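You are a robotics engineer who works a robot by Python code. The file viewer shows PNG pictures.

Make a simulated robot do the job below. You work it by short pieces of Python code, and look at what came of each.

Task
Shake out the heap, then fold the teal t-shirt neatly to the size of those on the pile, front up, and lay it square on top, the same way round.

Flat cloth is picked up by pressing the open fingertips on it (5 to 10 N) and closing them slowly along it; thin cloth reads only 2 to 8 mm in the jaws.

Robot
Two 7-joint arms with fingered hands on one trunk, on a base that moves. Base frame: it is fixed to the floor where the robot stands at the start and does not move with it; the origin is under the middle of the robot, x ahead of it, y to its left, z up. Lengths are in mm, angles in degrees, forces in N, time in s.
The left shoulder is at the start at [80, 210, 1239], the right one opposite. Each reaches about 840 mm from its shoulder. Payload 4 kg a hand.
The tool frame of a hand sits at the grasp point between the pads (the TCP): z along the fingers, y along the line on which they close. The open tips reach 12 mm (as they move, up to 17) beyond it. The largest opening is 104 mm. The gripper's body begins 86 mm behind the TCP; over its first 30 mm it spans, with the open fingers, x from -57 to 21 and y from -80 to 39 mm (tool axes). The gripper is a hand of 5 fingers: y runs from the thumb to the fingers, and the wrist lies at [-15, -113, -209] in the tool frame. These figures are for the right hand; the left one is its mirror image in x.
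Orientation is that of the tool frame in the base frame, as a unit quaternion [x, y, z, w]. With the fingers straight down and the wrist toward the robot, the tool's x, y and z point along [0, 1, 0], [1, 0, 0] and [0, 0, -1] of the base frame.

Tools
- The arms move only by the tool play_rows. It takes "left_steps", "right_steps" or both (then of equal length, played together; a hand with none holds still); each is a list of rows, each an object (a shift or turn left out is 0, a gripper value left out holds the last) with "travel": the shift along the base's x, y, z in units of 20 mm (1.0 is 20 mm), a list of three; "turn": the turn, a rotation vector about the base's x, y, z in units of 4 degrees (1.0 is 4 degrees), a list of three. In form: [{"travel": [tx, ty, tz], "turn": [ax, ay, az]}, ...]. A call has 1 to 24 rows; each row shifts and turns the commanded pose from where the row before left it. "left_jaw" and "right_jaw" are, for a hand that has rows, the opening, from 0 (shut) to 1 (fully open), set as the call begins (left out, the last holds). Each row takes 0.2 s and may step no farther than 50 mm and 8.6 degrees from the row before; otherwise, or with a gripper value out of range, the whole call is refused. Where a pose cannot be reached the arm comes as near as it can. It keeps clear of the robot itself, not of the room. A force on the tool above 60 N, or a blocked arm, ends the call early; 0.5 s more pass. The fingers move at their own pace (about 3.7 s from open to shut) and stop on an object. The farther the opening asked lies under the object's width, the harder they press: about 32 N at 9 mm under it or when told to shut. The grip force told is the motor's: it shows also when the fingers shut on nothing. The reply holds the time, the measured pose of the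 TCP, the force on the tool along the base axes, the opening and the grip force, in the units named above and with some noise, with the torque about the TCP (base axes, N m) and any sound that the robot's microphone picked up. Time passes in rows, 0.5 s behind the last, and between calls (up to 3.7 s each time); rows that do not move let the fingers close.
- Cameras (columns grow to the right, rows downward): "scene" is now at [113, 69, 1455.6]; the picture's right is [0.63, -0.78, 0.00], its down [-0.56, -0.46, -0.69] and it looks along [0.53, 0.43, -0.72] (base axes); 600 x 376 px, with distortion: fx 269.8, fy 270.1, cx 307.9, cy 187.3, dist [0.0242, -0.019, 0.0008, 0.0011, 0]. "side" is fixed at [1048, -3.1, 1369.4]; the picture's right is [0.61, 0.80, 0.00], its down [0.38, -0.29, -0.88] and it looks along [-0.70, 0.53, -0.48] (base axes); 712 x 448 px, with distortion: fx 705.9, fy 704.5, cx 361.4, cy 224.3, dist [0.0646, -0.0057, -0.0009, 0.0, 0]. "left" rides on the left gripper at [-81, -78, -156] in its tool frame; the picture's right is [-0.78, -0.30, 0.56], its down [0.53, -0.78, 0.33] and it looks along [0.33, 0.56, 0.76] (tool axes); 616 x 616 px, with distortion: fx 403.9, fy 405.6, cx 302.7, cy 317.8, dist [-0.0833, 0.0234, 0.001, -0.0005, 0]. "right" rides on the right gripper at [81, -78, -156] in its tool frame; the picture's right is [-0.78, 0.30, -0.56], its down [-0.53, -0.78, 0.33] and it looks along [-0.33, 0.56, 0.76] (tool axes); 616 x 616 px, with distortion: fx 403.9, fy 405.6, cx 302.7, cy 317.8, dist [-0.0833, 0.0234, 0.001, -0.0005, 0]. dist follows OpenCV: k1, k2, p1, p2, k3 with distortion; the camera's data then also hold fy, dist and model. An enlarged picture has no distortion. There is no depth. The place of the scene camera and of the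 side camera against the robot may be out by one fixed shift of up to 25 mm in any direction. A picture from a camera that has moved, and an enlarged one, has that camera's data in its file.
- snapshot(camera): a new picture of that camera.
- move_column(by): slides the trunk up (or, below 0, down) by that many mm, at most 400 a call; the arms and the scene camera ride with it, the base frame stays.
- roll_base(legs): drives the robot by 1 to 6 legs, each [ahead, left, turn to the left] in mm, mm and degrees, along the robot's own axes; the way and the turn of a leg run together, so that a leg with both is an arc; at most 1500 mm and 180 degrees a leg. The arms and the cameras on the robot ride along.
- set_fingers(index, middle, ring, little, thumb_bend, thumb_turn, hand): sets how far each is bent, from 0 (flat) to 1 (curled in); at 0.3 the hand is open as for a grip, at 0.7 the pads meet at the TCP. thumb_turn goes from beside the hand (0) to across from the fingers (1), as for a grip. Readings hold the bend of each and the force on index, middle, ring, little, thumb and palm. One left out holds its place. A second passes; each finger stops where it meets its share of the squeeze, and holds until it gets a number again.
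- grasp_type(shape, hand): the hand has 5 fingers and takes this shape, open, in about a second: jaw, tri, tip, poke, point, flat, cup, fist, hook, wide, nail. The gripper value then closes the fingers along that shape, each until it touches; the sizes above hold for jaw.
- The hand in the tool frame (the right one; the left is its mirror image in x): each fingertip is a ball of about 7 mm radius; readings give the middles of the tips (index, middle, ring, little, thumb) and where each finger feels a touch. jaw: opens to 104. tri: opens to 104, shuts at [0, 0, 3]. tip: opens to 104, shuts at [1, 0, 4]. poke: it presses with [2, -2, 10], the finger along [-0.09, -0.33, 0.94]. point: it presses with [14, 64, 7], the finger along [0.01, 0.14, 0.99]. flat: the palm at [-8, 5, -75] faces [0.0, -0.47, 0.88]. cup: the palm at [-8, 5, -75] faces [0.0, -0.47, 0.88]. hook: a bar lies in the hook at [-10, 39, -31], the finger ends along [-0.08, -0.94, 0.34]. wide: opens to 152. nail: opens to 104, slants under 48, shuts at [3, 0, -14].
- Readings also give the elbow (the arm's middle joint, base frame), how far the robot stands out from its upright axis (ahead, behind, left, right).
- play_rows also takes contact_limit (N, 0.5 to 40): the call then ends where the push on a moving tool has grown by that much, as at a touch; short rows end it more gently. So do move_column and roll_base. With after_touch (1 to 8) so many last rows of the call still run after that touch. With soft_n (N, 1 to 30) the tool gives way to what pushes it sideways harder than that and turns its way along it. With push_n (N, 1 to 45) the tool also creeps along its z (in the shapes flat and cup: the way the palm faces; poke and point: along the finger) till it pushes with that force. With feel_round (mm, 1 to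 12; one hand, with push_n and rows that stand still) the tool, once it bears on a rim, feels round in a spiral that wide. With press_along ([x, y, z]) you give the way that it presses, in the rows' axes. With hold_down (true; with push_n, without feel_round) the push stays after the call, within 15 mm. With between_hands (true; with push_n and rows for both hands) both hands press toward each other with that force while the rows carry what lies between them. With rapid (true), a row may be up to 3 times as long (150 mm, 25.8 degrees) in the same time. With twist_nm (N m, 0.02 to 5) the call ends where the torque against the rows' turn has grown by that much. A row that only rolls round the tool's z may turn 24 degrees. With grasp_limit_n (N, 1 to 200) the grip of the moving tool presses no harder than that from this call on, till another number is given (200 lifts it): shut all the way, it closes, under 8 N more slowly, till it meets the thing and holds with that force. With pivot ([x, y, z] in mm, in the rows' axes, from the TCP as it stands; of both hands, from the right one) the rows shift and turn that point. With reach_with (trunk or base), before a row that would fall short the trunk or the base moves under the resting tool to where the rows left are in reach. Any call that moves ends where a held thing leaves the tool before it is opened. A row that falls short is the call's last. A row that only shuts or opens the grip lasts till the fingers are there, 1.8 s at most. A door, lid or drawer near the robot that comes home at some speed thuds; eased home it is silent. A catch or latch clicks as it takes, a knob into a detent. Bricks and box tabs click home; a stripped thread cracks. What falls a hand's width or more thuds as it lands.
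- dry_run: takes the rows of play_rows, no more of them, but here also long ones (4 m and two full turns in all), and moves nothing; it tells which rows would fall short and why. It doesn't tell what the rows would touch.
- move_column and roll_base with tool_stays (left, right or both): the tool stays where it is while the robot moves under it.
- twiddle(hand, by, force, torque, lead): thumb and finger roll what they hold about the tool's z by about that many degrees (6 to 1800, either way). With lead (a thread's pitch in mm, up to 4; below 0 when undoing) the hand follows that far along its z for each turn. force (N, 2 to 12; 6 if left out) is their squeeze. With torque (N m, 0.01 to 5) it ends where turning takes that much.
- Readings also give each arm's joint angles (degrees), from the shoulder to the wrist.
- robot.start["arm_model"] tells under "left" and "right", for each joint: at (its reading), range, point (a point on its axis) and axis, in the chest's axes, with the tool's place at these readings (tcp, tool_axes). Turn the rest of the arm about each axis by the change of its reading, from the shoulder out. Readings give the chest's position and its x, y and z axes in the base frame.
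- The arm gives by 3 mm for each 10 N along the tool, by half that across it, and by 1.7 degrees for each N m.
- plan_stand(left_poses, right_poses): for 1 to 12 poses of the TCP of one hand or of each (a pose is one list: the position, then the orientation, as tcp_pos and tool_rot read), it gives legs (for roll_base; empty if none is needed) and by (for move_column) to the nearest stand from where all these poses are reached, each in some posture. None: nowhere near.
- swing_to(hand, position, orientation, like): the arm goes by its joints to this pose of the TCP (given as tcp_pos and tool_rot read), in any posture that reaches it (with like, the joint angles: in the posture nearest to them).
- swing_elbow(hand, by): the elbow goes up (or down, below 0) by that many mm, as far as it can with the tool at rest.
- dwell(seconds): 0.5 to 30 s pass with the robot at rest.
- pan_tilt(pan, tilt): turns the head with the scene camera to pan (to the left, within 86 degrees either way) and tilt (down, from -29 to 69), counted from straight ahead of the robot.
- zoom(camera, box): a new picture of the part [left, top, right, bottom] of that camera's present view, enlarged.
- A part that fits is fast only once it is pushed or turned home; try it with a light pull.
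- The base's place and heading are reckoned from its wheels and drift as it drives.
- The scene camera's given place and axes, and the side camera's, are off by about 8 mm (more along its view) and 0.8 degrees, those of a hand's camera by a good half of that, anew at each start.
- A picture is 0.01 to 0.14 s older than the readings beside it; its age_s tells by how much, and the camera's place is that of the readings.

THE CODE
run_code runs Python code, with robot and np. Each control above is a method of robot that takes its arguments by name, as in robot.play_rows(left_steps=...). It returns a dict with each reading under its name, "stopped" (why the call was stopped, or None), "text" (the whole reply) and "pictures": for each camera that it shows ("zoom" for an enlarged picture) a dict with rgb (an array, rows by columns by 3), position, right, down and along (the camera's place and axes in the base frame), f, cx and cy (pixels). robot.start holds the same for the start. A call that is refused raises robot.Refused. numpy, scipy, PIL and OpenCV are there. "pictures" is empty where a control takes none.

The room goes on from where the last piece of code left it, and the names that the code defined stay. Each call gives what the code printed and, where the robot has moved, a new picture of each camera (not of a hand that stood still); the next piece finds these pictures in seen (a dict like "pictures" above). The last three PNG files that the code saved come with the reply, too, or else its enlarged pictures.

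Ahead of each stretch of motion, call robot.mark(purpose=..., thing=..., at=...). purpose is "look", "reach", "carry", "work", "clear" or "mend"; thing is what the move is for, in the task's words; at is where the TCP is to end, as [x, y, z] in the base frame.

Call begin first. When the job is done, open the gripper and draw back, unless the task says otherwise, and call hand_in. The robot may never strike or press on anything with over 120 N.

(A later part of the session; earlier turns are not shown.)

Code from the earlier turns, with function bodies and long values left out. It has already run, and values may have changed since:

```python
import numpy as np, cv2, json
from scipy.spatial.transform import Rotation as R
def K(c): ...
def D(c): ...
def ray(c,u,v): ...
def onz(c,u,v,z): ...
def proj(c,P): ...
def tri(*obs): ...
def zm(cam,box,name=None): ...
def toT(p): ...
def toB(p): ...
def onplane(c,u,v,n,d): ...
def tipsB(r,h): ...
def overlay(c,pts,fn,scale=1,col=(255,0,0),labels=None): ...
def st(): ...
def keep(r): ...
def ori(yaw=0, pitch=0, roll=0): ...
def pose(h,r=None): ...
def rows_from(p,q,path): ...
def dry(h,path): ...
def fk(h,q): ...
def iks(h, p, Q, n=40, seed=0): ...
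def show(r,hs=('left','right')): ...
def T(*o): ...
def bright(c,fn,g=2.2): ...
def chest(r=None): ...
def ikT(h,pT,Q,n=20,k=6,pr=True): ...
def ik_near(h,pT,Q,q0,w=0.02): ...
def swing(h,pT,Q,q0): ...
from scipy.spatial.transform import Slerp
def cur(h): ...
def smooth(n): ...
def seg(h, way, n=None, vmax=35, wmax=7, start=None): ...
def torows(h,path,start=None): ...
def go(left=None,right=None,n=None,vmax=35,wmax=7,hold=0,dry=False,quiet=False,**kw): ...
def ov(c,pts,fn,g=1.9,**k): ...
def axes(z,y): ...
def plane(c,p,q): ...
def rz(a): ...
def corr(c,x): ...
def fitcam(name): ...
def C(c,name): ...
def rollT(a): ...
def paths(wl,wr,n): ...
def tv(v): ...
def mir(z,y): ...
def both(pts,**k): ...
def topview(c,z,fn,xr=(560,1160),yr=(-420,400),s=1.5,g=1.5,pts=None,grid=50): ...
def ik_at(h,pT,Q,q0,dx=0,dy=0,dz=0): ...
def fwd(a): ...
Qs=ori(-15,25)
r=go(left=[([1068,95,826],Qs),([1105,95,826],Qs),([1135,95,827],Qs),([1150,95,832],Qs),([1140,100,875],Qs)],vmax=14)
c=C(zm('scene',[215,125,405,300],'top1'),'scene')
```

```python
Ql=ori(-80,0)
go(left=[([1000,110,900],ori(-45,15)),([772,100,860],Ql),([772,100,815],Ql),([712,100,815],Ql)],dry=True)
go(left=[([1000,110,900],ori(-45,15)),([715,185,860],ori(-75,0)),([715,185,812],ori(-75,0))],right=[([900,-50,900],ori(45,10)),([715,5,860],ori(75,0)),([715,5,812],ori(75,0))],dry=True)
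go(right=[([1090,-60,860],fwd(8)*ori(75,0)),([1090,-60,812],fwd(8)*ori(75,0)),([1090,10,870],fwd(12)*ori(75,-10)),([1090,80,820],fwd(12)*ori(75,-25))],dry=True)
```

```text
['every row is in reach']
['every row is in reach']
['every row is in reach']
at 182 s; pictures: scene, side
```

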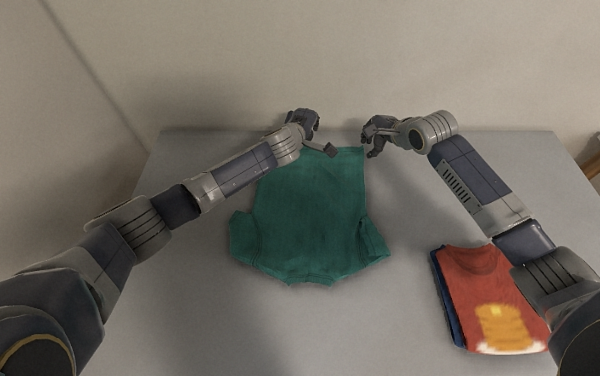

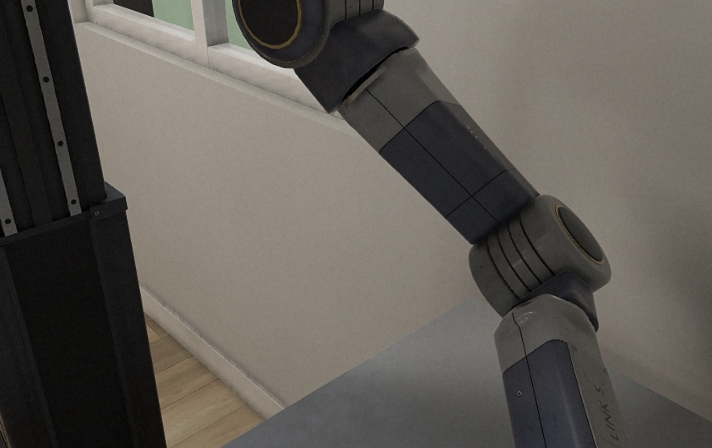

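```python
robot.mark(purpose='work',thing='draw the teal t-shirt back from the wall',at=toB([712,99,815]).tolist())
Ql=ori(-85,0)
r=go(left=[([1000,110,900],ori(-45,15)),([790,100,860],Ql),([772,100,830],Ql)],left_jaw=0.4)
r=go(left=[([772,100,814.5],Ql)],n=4); print(toT(tipsB(r,'left')[[0,1,4]]).round(1))
r=go(left=[([712,99,814.5],Ql)],vmax=12)
r=go(left=[([716,95,860],Ql)],n=3)
c=C(zm('scene',[205,135,415,345],'top2'),'scene')
_=topview(c,803,'a.png',xr=(640,1190),yr=(-150,360),s=1.6)
```

```text
t 185.3 stopped None
  left T [771.6 100.8 830.3] F [-1.2, -1.4, 0.8] w 38.9 gf 0.1 ff [0.1, 0.0, 0.0, 0.0, 0.1, 0.0] q [33.0, 77.0, -128.0, 108.0, 60.0, -22.0, 4.0] elbT [ 781.  480. 1184.]
t 187.3 stopped None
  left T [771.9  98.8 814.3] F [-0.5, -0.1, -1.1] w 38.9 gf 0.0 ff [0.0, 0.0, 0.0, 0.0, 0.0, 0.1] q [32.0, 74.0, -129.0, 105.0, 57.0, -23.0, 4.0] elbT [ 779.  477. 1168.]
[[764.9  69.6 810.1]
 [782.9  70.7 810.1]
 [769.5 128.2 811.7]]
t 189.2 stopped None
  left T [712.3  99.  814. ] F [0.5, -0.3, -1.1] w 38.9 gf 0.2 ff [0.0, 0.0, 0.1, 0.1, 0.1, 0.0] q [42.0, 63.0, -131.0, 114.0, 38.0, -33.0, 12.0] elbT [ 734.  500. 1115.]
t 190.2 stopped None
  left T [715.9  95.4 860.3] F [-1.7, 0.0, -2.0] w 38.9 gf 0.1 ff [0.1, 0.0, 0.1, 0.0, 0.0, 0.0] q [39.0, 68.0, -125.0, 120.0, 44.0, -38.0, 13.0] elbT [ 749.  500. 1140.]
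at 190 s; pictures: scene, left, side, a.png
```

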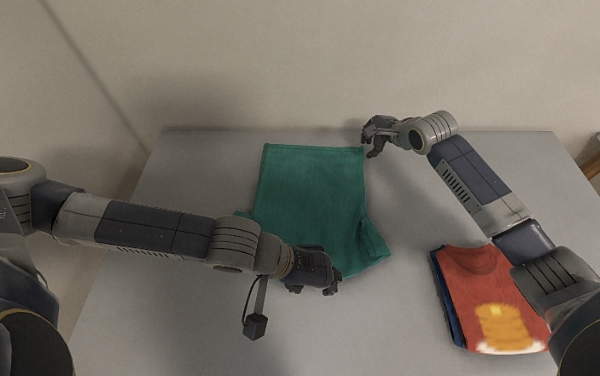

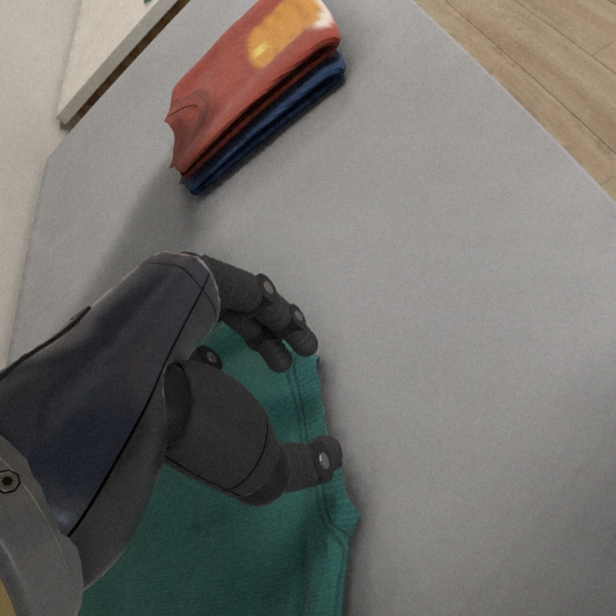

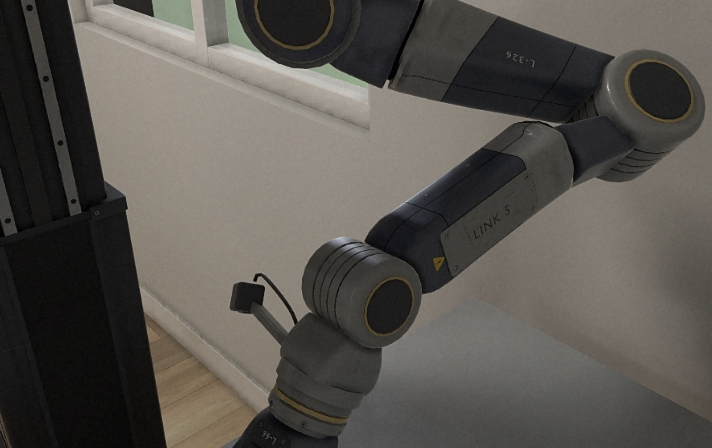

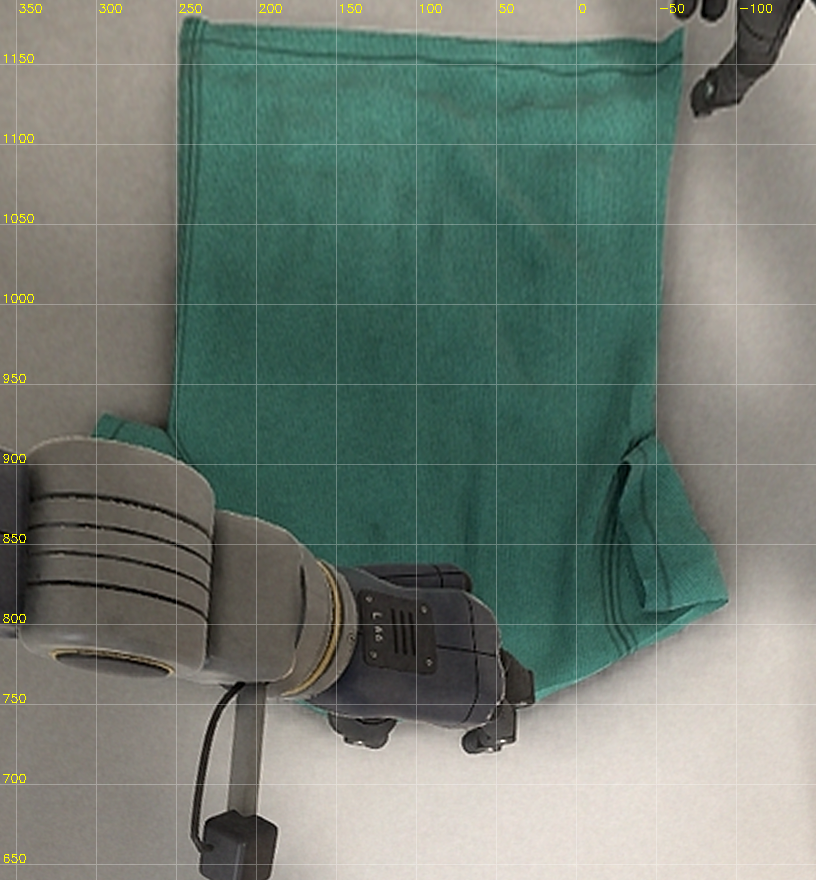

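```python
robot.mark(purpose='mend',thing='draw the teal t-shirt back from the wall',at=toB([712,99,811]).tolist())
r=go(left=[([765,100,840],Ql),([772,100,815],Ql)],vmax=20,quiet=True)
r=keep(robot.play_rows(left_steps=[tv([0,0,0])]*7,push_n=5)); show(r,('left',)); print(toT(tipsB(r,'left')[[0,1,4]]).round(1)); print([l for l in r['text'].split('\n') if 'touch' in l or 'push' in l or 'mean' in l])
```

```text
t 193.4 stopped None
  left T [772.2  99.8 813.1] F [-1.6, 2.4, 4.9] w 41.6 gf 0.2 ff [0.0, 0.0, 0.1, 0.0, 0.1, 0.1] q [34.0, 72.0, -128.0, 105.0, 57.0, -23.0, 2.0] elbT [ 772.  483. 1161.]
[[765.3  70.6 809.1]
 [783.2  71.7 809.2]
 [769.8 129.2 810.2]]
['left_mean force: [-1.49, 1.91, 4.21]', 'right_mean force: [0.45, -1.43, 0.87]']
at 193 s; pictures: scene, left, side
```

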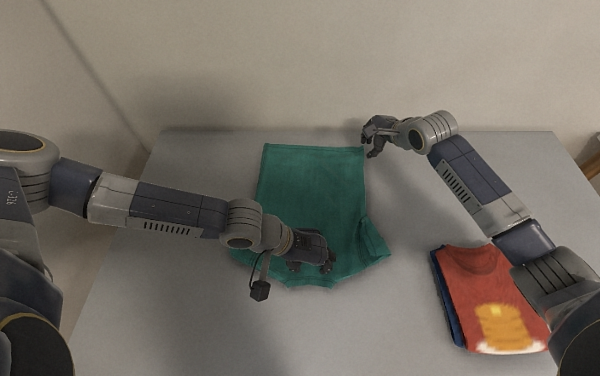

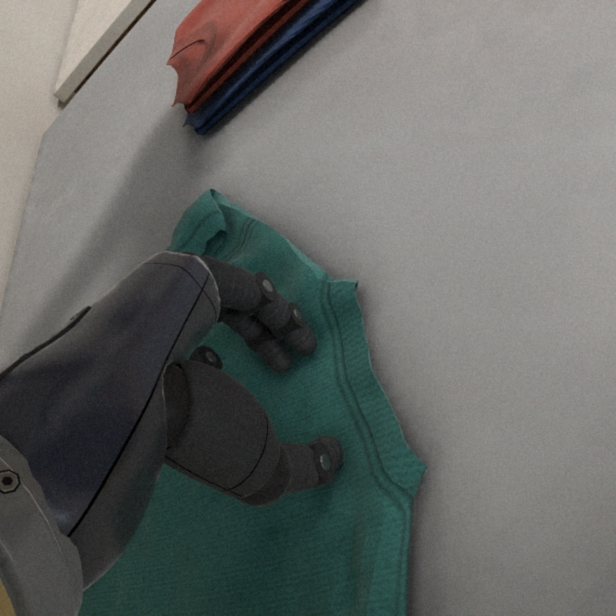

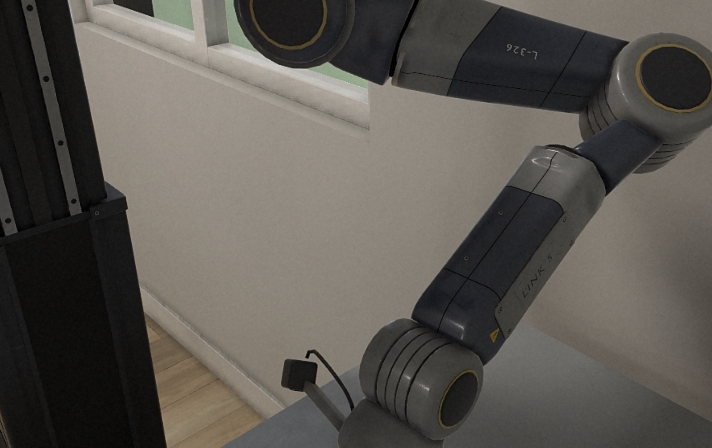

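```python
r=keep(robot.play_rows(left_steps=[tv([-4,0,0])]+[tv([-8.7,-0.1,0])]*6+[tv([-4,0,0])],push_n=5)); show(r,('left',))
p=cur('left')[0]
r=go(left=[(p+[0,0,25],Ql),(p+[30,-30,70],Ql)],n=4)
c=C(zm('scene',[205,135,415,345],'top2'),'scene')
_=topview(c,803,'a.png',xr=(640,1190),yr=(-150,360),s=1.6)
```

```text
t 195.5 stopped None
  left T [712.   98.8 812.9] F [0.8, 1.3, 4.3] w 42.9 gf 0.1 ff [0.0, 0.1, 0.1, 0.0, 0.1, 0.0] q [43.0, 62.0, -131.0, 114.0, 38.0, -33.0, 9.0] elbT [ 729.  502. 1109.]
t 196.9 stopped None
  left T [741.1  69.3 880.4] F [0.3, 0.4, -2.4] w 43.2 gf 0.0 ff [0.0, 0.1, 0.0, 0.0, 0.0, 0.0] q [32.0, 71.0, -116.0, 116.0, 54.0, -41.0, 10.0] elbT [ 772.  475. 1148.]
at 197 s; pictures: scene, left, side, a.png
```

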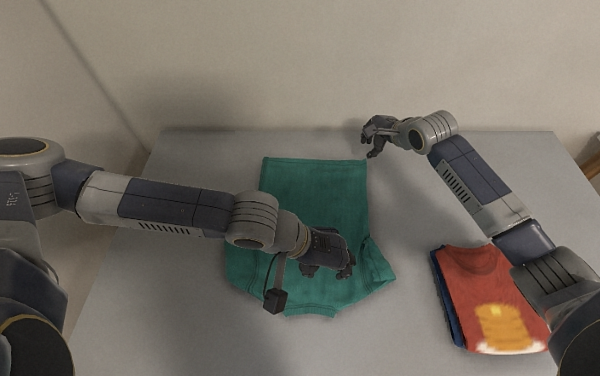

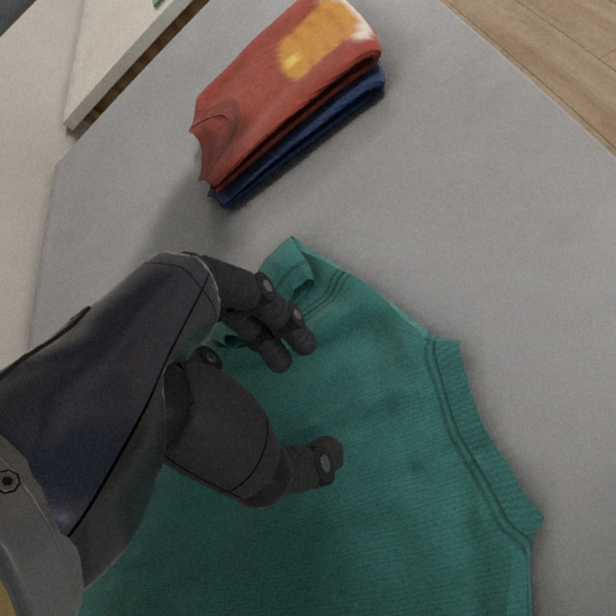

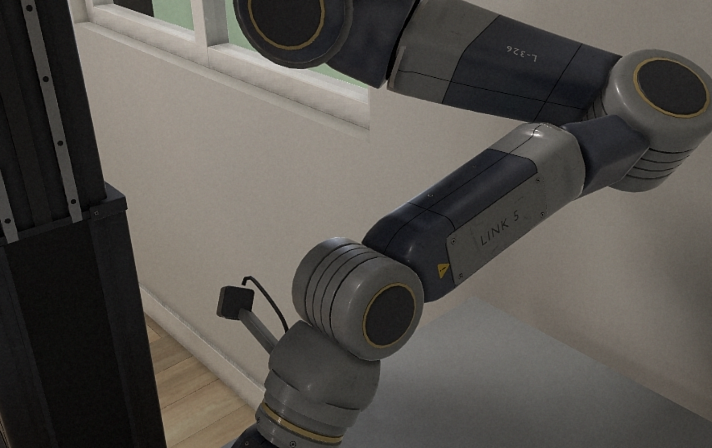

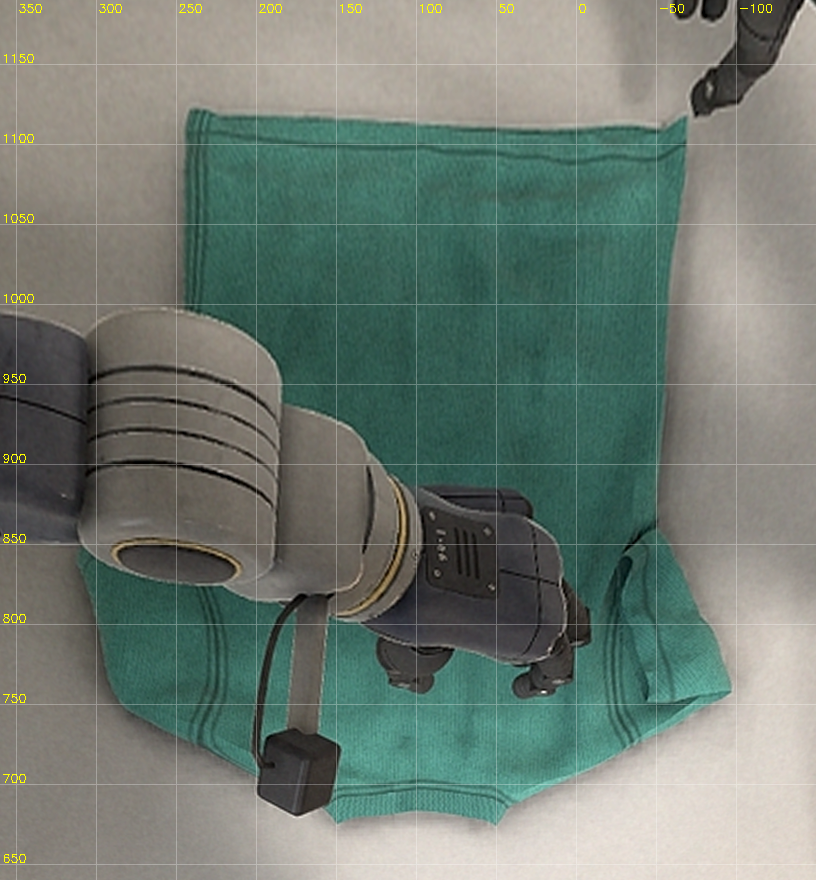

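```python
bright(zm('left',[200,225,370,395],'l22'),'a.png',2.0); bright(zm('scene',[350,228,410,302],'s22'),'b.png',1.8)
bright(zm('left',[180,0,400,220],'pile_l1'),'c.png',1.5)
```

```text
at 197 s; pictures: a.png, b.png, c.png
```

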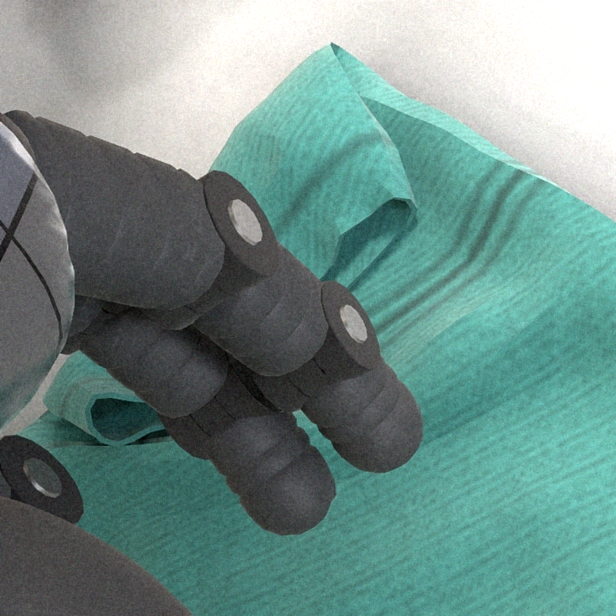

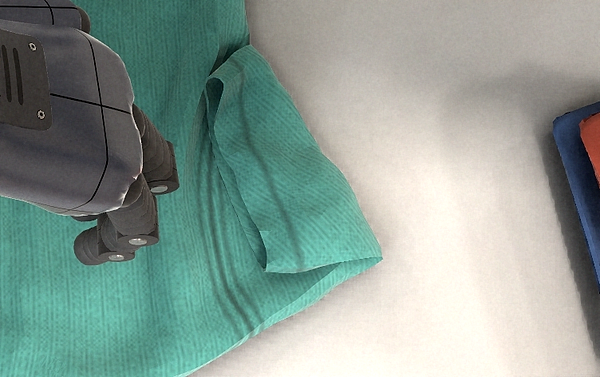

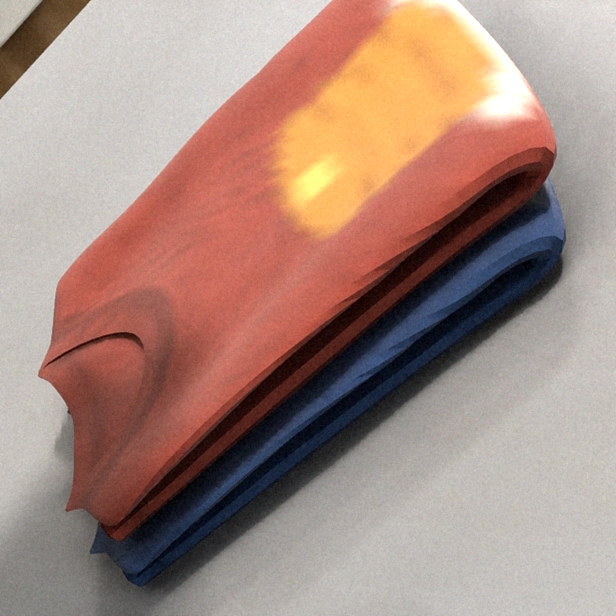

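```python
QFl=ori(-88,0); QFr=fwd(4)*ori(84,0)
wl=[([775,-60,872],QFl),([775,-79,838],QFl)]; wr=[([1090,-60,875],fwd(4)*ori(55,5)),([1090,-57,838],QFr)]
go(left=wl,right=wr,dry=True)
robot.mark(purpose='reach',thing='right side of the teal t-shirt',at=toB([1090,-57,813]).tolist())
r=go(left=wl,right=wr,left_jaw=0.27,right_jaw=0.27,vmax=22)
for h,fn in (('left','a.png'),('right','b.png')):
    tp=toT(tipsB(r,h)[[0,1,4]]); print(tp.round(1)); dn=tp.copy(); dn[:,2]=803
    ov(zm(h,[200,300,450,550] if h=='left' else [160,300,410,550]),toB(np.vstack([tp,dn])),fn,1.7)
```

```text
['every row is in reach']
t 200.3 stopped None
  left T [775.5 -78.7 837.7] F [-0.7, 0.6, 0.3] w 26.7 gf 0.0 ff [0.0, 0.1, 0.0, 0.0, 0.1, 0.0] q [0.0, 64.0, -104.0, 86.0, 60.0, -38.0, 7.0] elbT [ 814.  328. 1115.]
  right T [1090.6  -57.3  837.5] F [0.1, -0.4, 0.7] w 27.5 gf 0.2 ff [0.1, 0.0, 0.0, 0.0, 0.0, 0.0] q [20.0, 64.0, -64.0, 28.0, 93.0, -70.0, -90.0] elbT [ 784. -218. 1098.]
[[ 767.7 -100.1  834.5]
 [ 784.7  -99.9  833.8]
 [ 774.9  -57.5  834.8]]
[[1084.8  -36.2  832.7]
 [1102.3  -36.9  834.2]
 [1088.9  -79.3  834.5]]
at 200 s; pictures: scene, right, left, side, a.png, b.png
```

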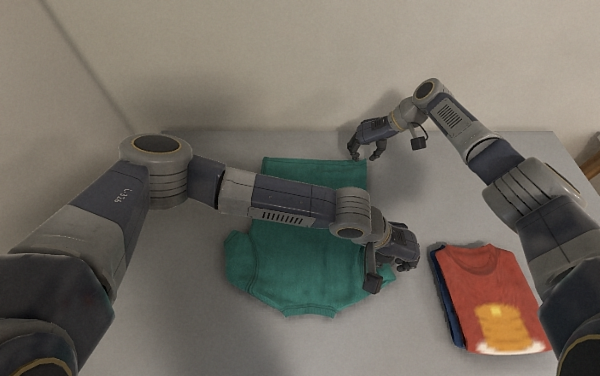

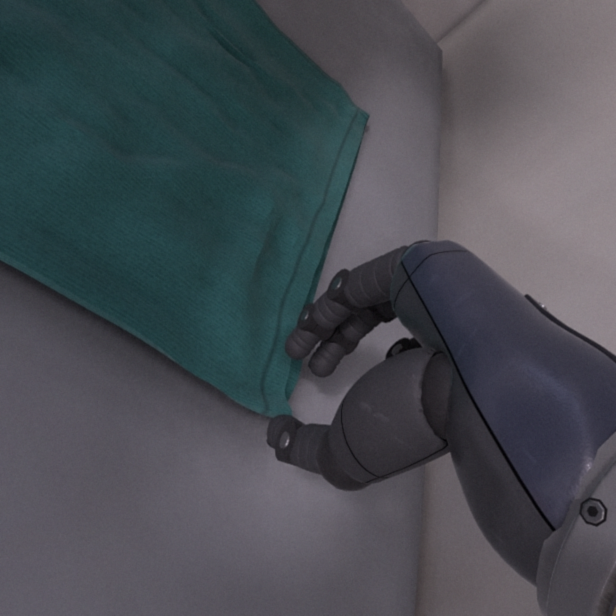

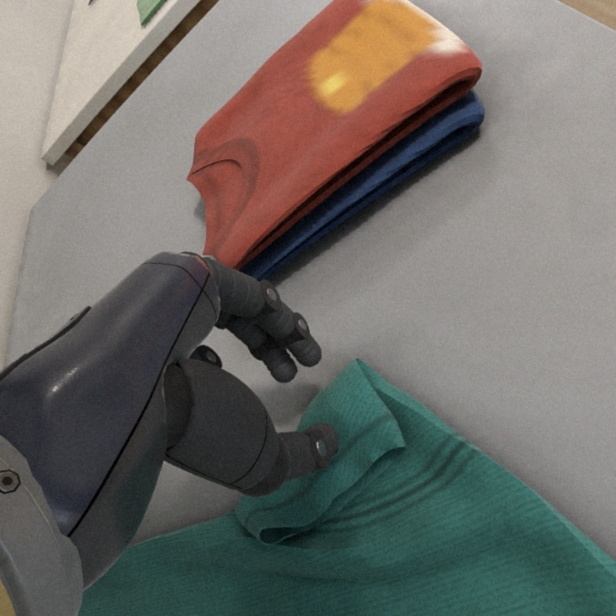

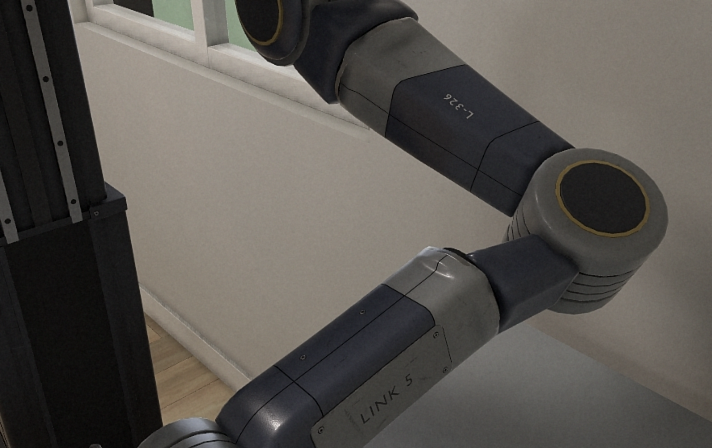

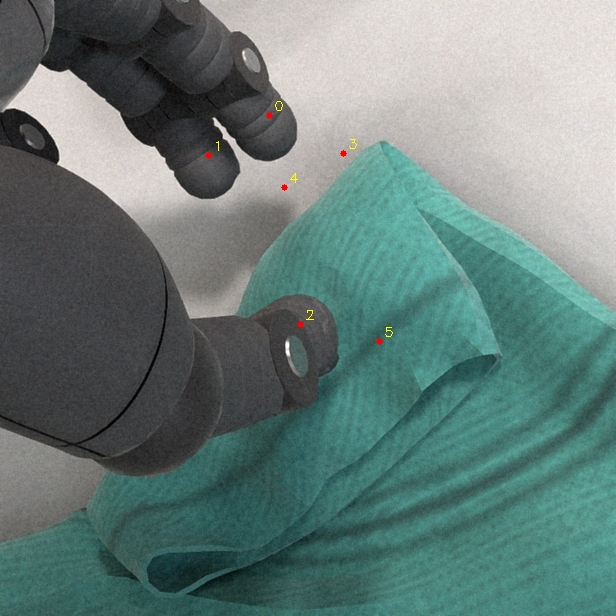

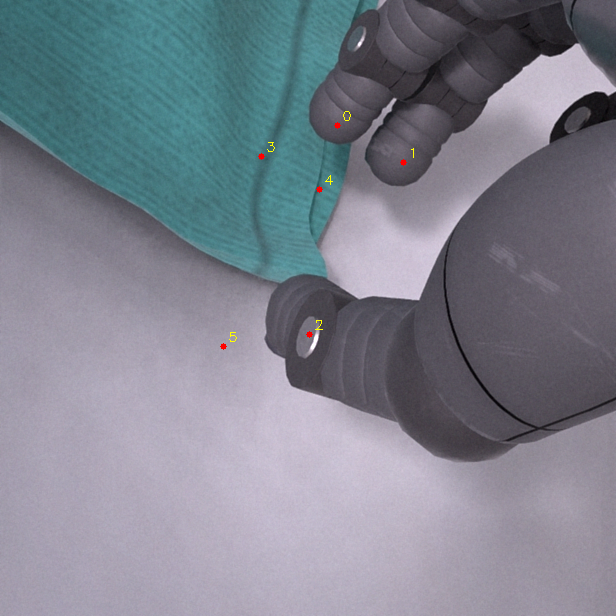

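```python
QFl=ori(-88,-4); QFr=fwd(2)*ori(84,4)
r=go(left=[([775,-81,817],QFl)],right=[([1083,-54,815],QFr)],n=4,quiet=True)
r=keep(robot.play_rows(left_steps=[tv([0,0,0])]*6,right_steps=[tv([0,0,0])]*6,push_n=6)); show(r)
for h in ('left','right'): print(toT(tipsB(r,h)[[0,1,4]]).round(1).tolist())
bright(zm('left',[200,300,450,550]),'a.png',1.7); bright(zm('right',[160,300,410,550]),'b.png',1.7)
```

```text
t 203.9 stopped None
  left T [773.8 -81.7 812.4] F [-0.8, 0.1, 4.9] w 31.6 gf 0.0 ff [1.2, 1.2, 0.0, 0.1, 0.1, 0.0] q [-5.0, 64.0, -105.0, 80.0, 62.0, -39.0, 7.0] elbT [ 814.  305. 1114.]
  right T [1082.8  -52.9  814. ] F [1.2, -0.1, 7.2] w 28.1 gf 0.0 ff [0.0, 0.0, 0.0, 0.0, 4.9, 0.0] q [17.0, 62.0, -60.0, 21.0, 96.0, -71.0, -97.0] elbT [ 784. -206. 1089.]
[[765.4, -102.6, 807.8], [782.7, -102.3, 807.9], [773.0, -60.1, 811.5]]
[[1076.9, -31.6, 810.9], [1094.4, -32.2, 812.0], [1081.3, -74.6, 809.4]]
at 204 s; pictures: scene, right, left, side, a.png, b.png
```

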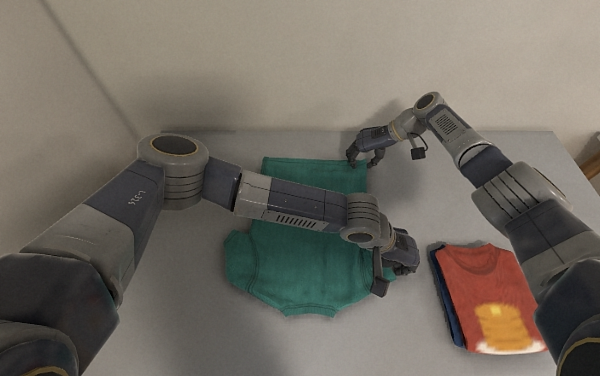

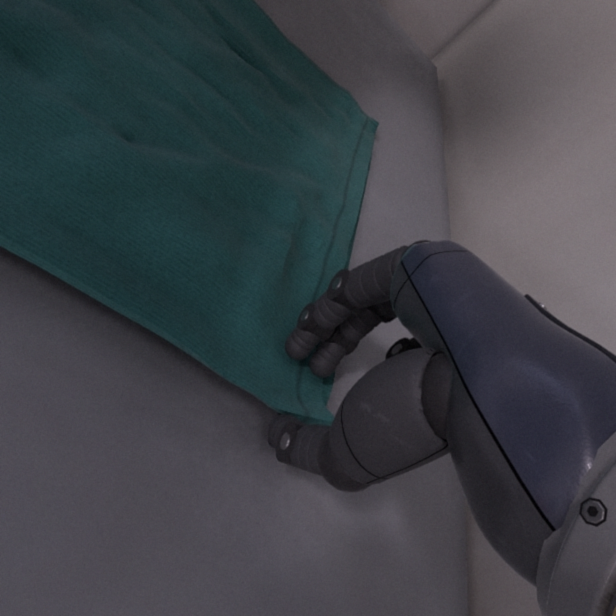

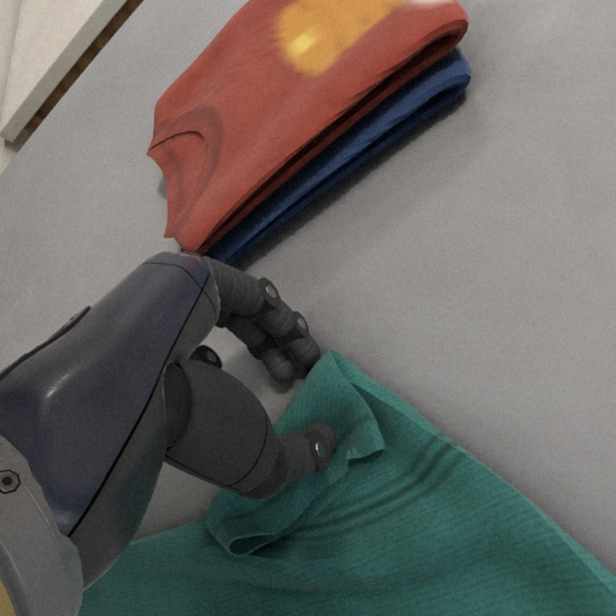

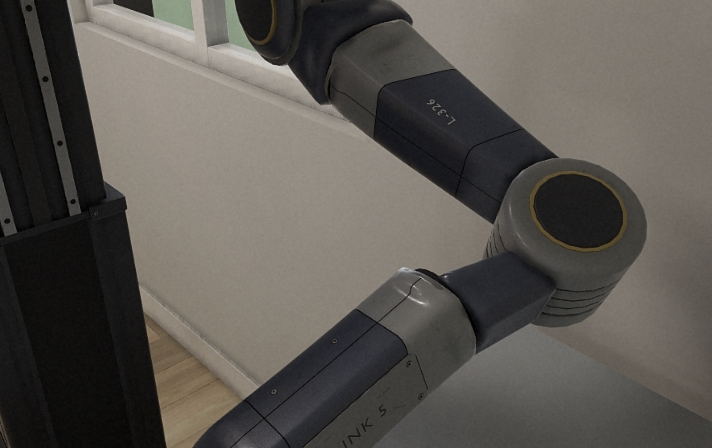

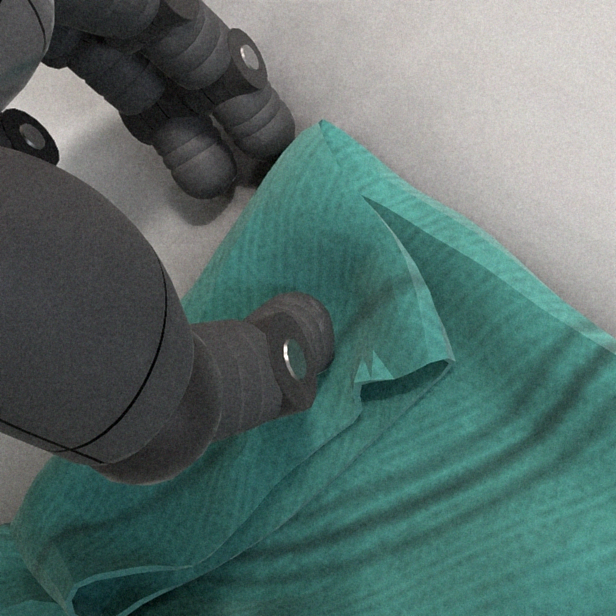

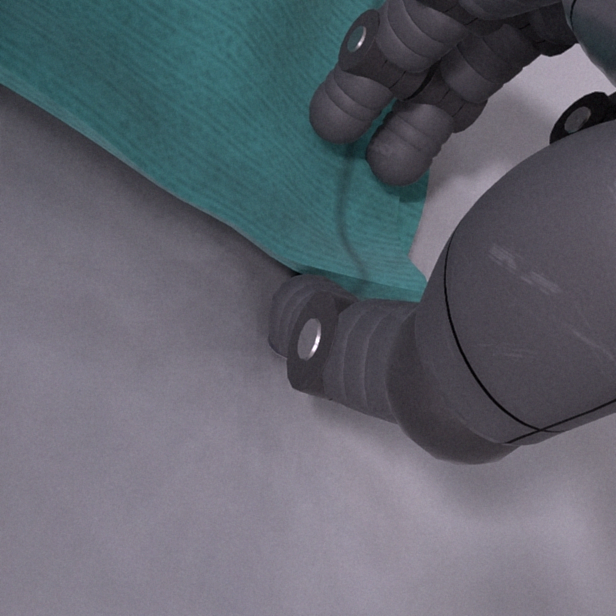

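```python
rows=[tv([0,2.6,0])]*5+[tv([0,0,0])]*3
r=keep(robot.play_rows(left_steps=rows,right_steps=rows,left_jaw=0.0,right_jaw=0.0,push_n=5)); show(r)
for h in ('left','right'): print(r[h+'_fingertips'])
bright(zm('left',[200,300,450,550]),'a.png',1.7); bright(zm('right',[160,300,410,550]),'b.png',1.7)
```

```text
t 206.1 stopped None
  left T [773.7 -69.2 813.5] F [-1.1, -1.4, 5.7] w 0.0 gf 17.6 ff [0.0, 0.6, 0.0, 0.0, 0.1, 0.1] q [-2.0, 64.0, -106.0, 83.0, 61.0, -40.0, 7.0] elbT [ 813.  317. 1113.]
  right T [1083.3  -39.7  814.1] F [0.8, -1.5, 3.9] w 0.0 gf 17.9 ff [0.0, 0.0, 0.0, 0.1, 0.1, 0.0] q [16.0, 62.0, -60.0, 22.0, 96.0, -70.0, -96.0] elbT [ 784. -201. 1088.]
[[-7.5, 3.8, 3.8], [8.2, 3.9, 5.1], [25.4, -7.0, -60.2], [36.2, -6.3, -65.8], [0.2, -10.6, 4.0]]
[[8.9, 1.4, 2.7], [-7.8, 2.3, 4.9], [-25.3, -6.6, -59.1], [-36.9, -6.4, -66.2], [-0.5, -7.2, 4.1]]
at 206 s; pictures: scene, right, left, side, a.png, b.png
```

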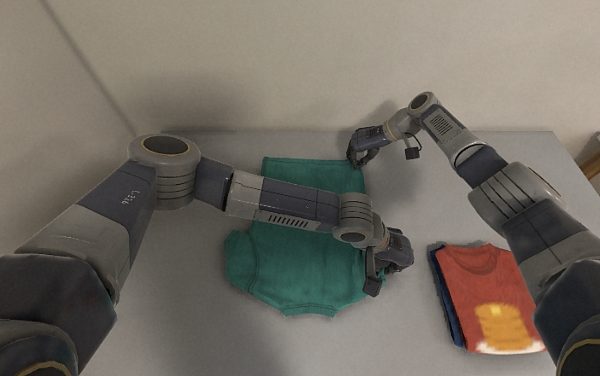

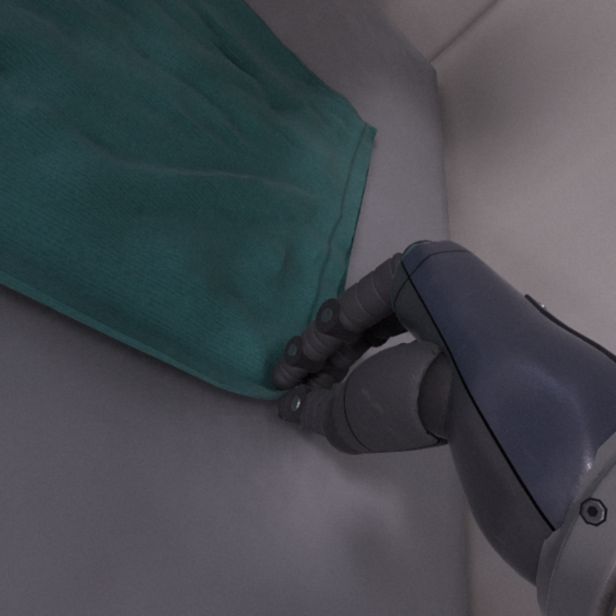

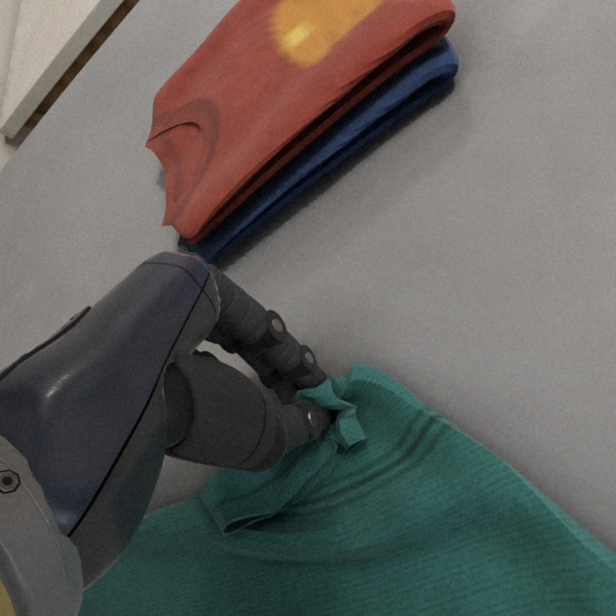

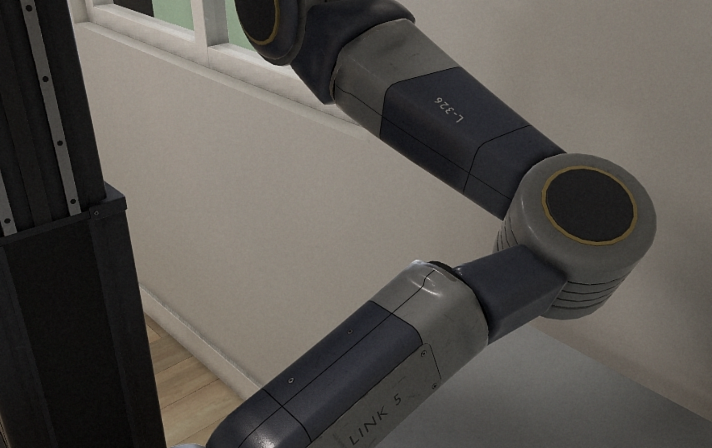

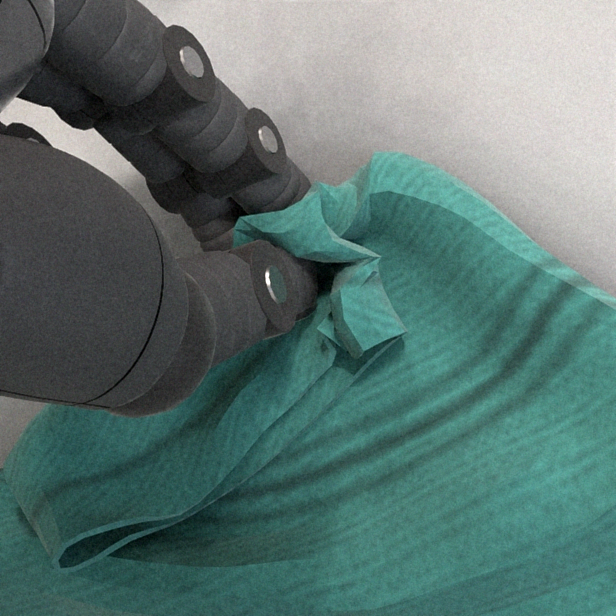

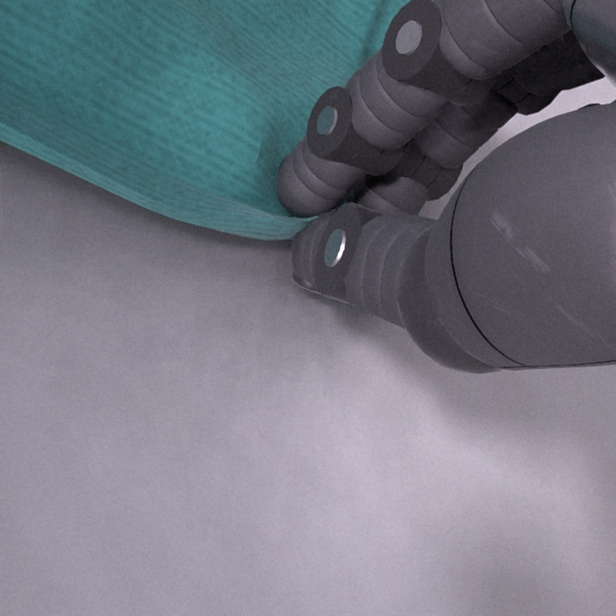

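```python
def arc(p0,p1,hgt,Q0,Q1,a0,a1,n):
    sl=Slerp([0,1],R.concatenate([Q0,Q1])); out=[]
    for a in np.linspace(a0,a1,n+1)[1:]:
        u=(1-np.cos(np.radians(a)))/2; p=np.array(p0,float)*(1-u)+np.array(p1,float)*u; p[2]+=hgt*np.sin(np.radians(a)); out.append((p,sl(a/180)))
    return out
def play(l=None,r=None,hold=0,dry=False,**kw):
    rows={h+'_steps':torows(h,w)+[tv([0,0,0])]*hold for h,w in (('left',l),('right',r)) if w is not None}
    if dry: print([x for x in robot.dry_run(**rows)['text'].split('\n') if 'fingertips' not in x]); return
    res=keep(robot.play_rows(**rows,**kw)); show(res,[k[:-6] for k in rows]); return res
AL=(cur('left')[0],[774,78,825],56,QFl,ori(-88,22)); AR=(cur('right')[0],[1083,47,822],32,QFr,fwd(10)*ori(82,-25))
play(arc(*AL,0,180,14),arc(*AR,0,180,14),dry=True)
robot.mark(purpose='work',thing='fold the right side of the teal t-shirt in',at=toB(AR[1]).tolist())
r=play(arc(*AL,0,110,9),arc(*AR,0,110,9))
bright(zm('scene',[205,125,435,345]),'a.png',1.5)
```

```text
['every row is in reach']
t 208.7 stopped None
  left T [774.9  31.8 870.6] F [-0.1, -0.3, -1.3] w 0.0 gf 17.5 ff [0.0, 0.0, 0.0, 0.0, 0.1, 0.1] q [32.0, 69.0, -118.0, 106.0, 67.0, -22.0, -9.0] elbT [ 769.  475. 1140.]
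  right T [1083.    18.4  848.7] F [1.7, -1.5, 1.5] w 0.0 gf 18.1 ff [0.1, 0.0, 0.0, 0.0, 0.1, 0.0] q [13.0, 65.0, -71.0, 42.0, 78.0, -64.0, -63.0] elbT [ 798. -191. 1107.]
at 209 s; pictures: scene, right, left, side, a.png
```

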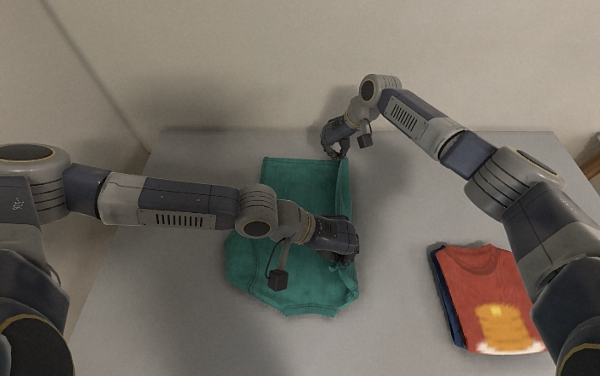

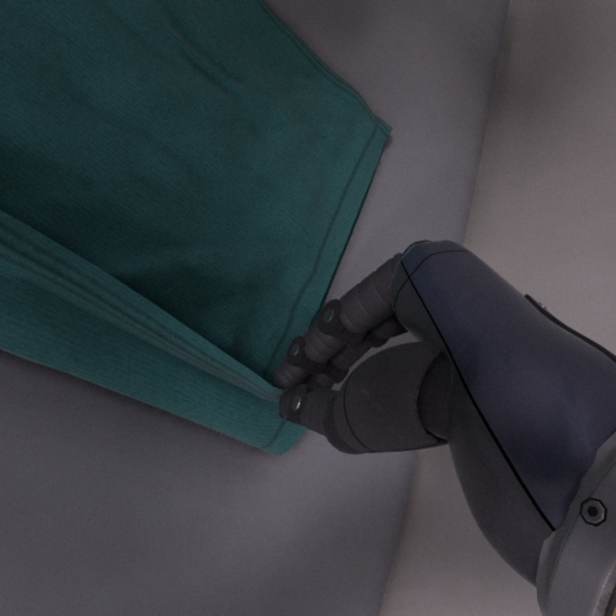

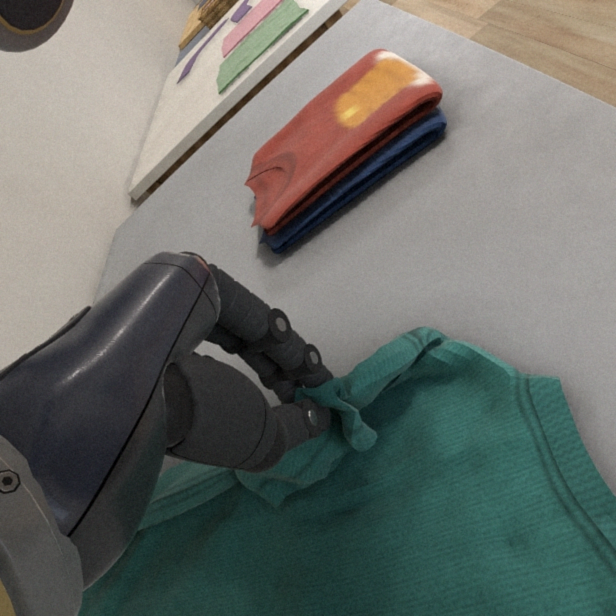

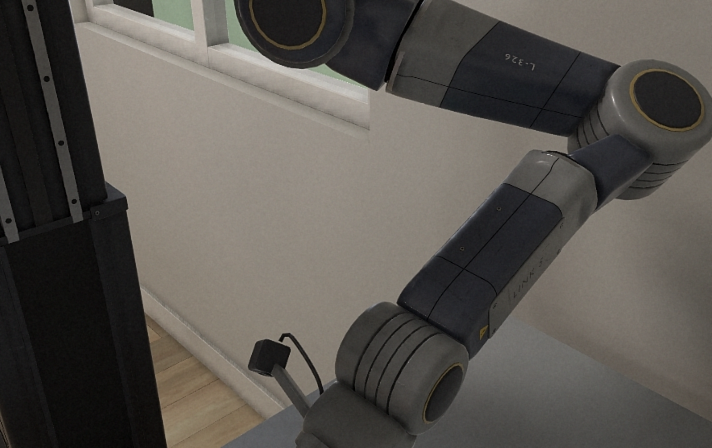

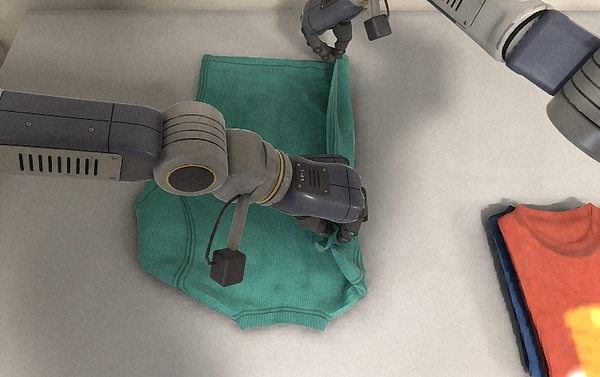

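```python
r=play(arc(*AL,110,180,6),arc(*AR,110,180,6))
c=C(zm('scene',[205,135,415,345],'top3'),'scene')
_=topview(c,806,'a.png',xr=(640,1190),yr=(-150,360),s=1.6)
_=topview(robot.snapshot(camera='right')['pictures']['right'],806,'b.png',xr=(880,1160),yr=(-100,300),s=2)
_=topview(robot.snapshot(camera='left')['pictures']['left'],806,'c.png',xr=(640,920),yr=(-100,300),s=2)
```

```text
t 211.2 stopped None
  left T [774.2  78.5 825.4] F [-1.5, -1.8, 0.7] w 0.0 gf 17.3 ff [0.0, 0.0, 0.1, 0.0, 0.0, 0.0] q [56.0, 54.0, -125.0, 99.0, 106.0, -23.0, -72.0] elbT [ 668.  524. 1074.]
  right T [1083.2   47.6  821.6] F [0.7, -0.9, 2.8] w 0.0 gf 17.5 ff [0.1, 0.0, 0.1, 0.1, 0.0, 0.0] q [2.0, 67.0, -78.0, 35.0, 71.0, -61.0, -52.0] elbT [ 814. -143. 1118.]
at 211 s; pictures: scene, right, left, side, a.png, b.png, c.png
```

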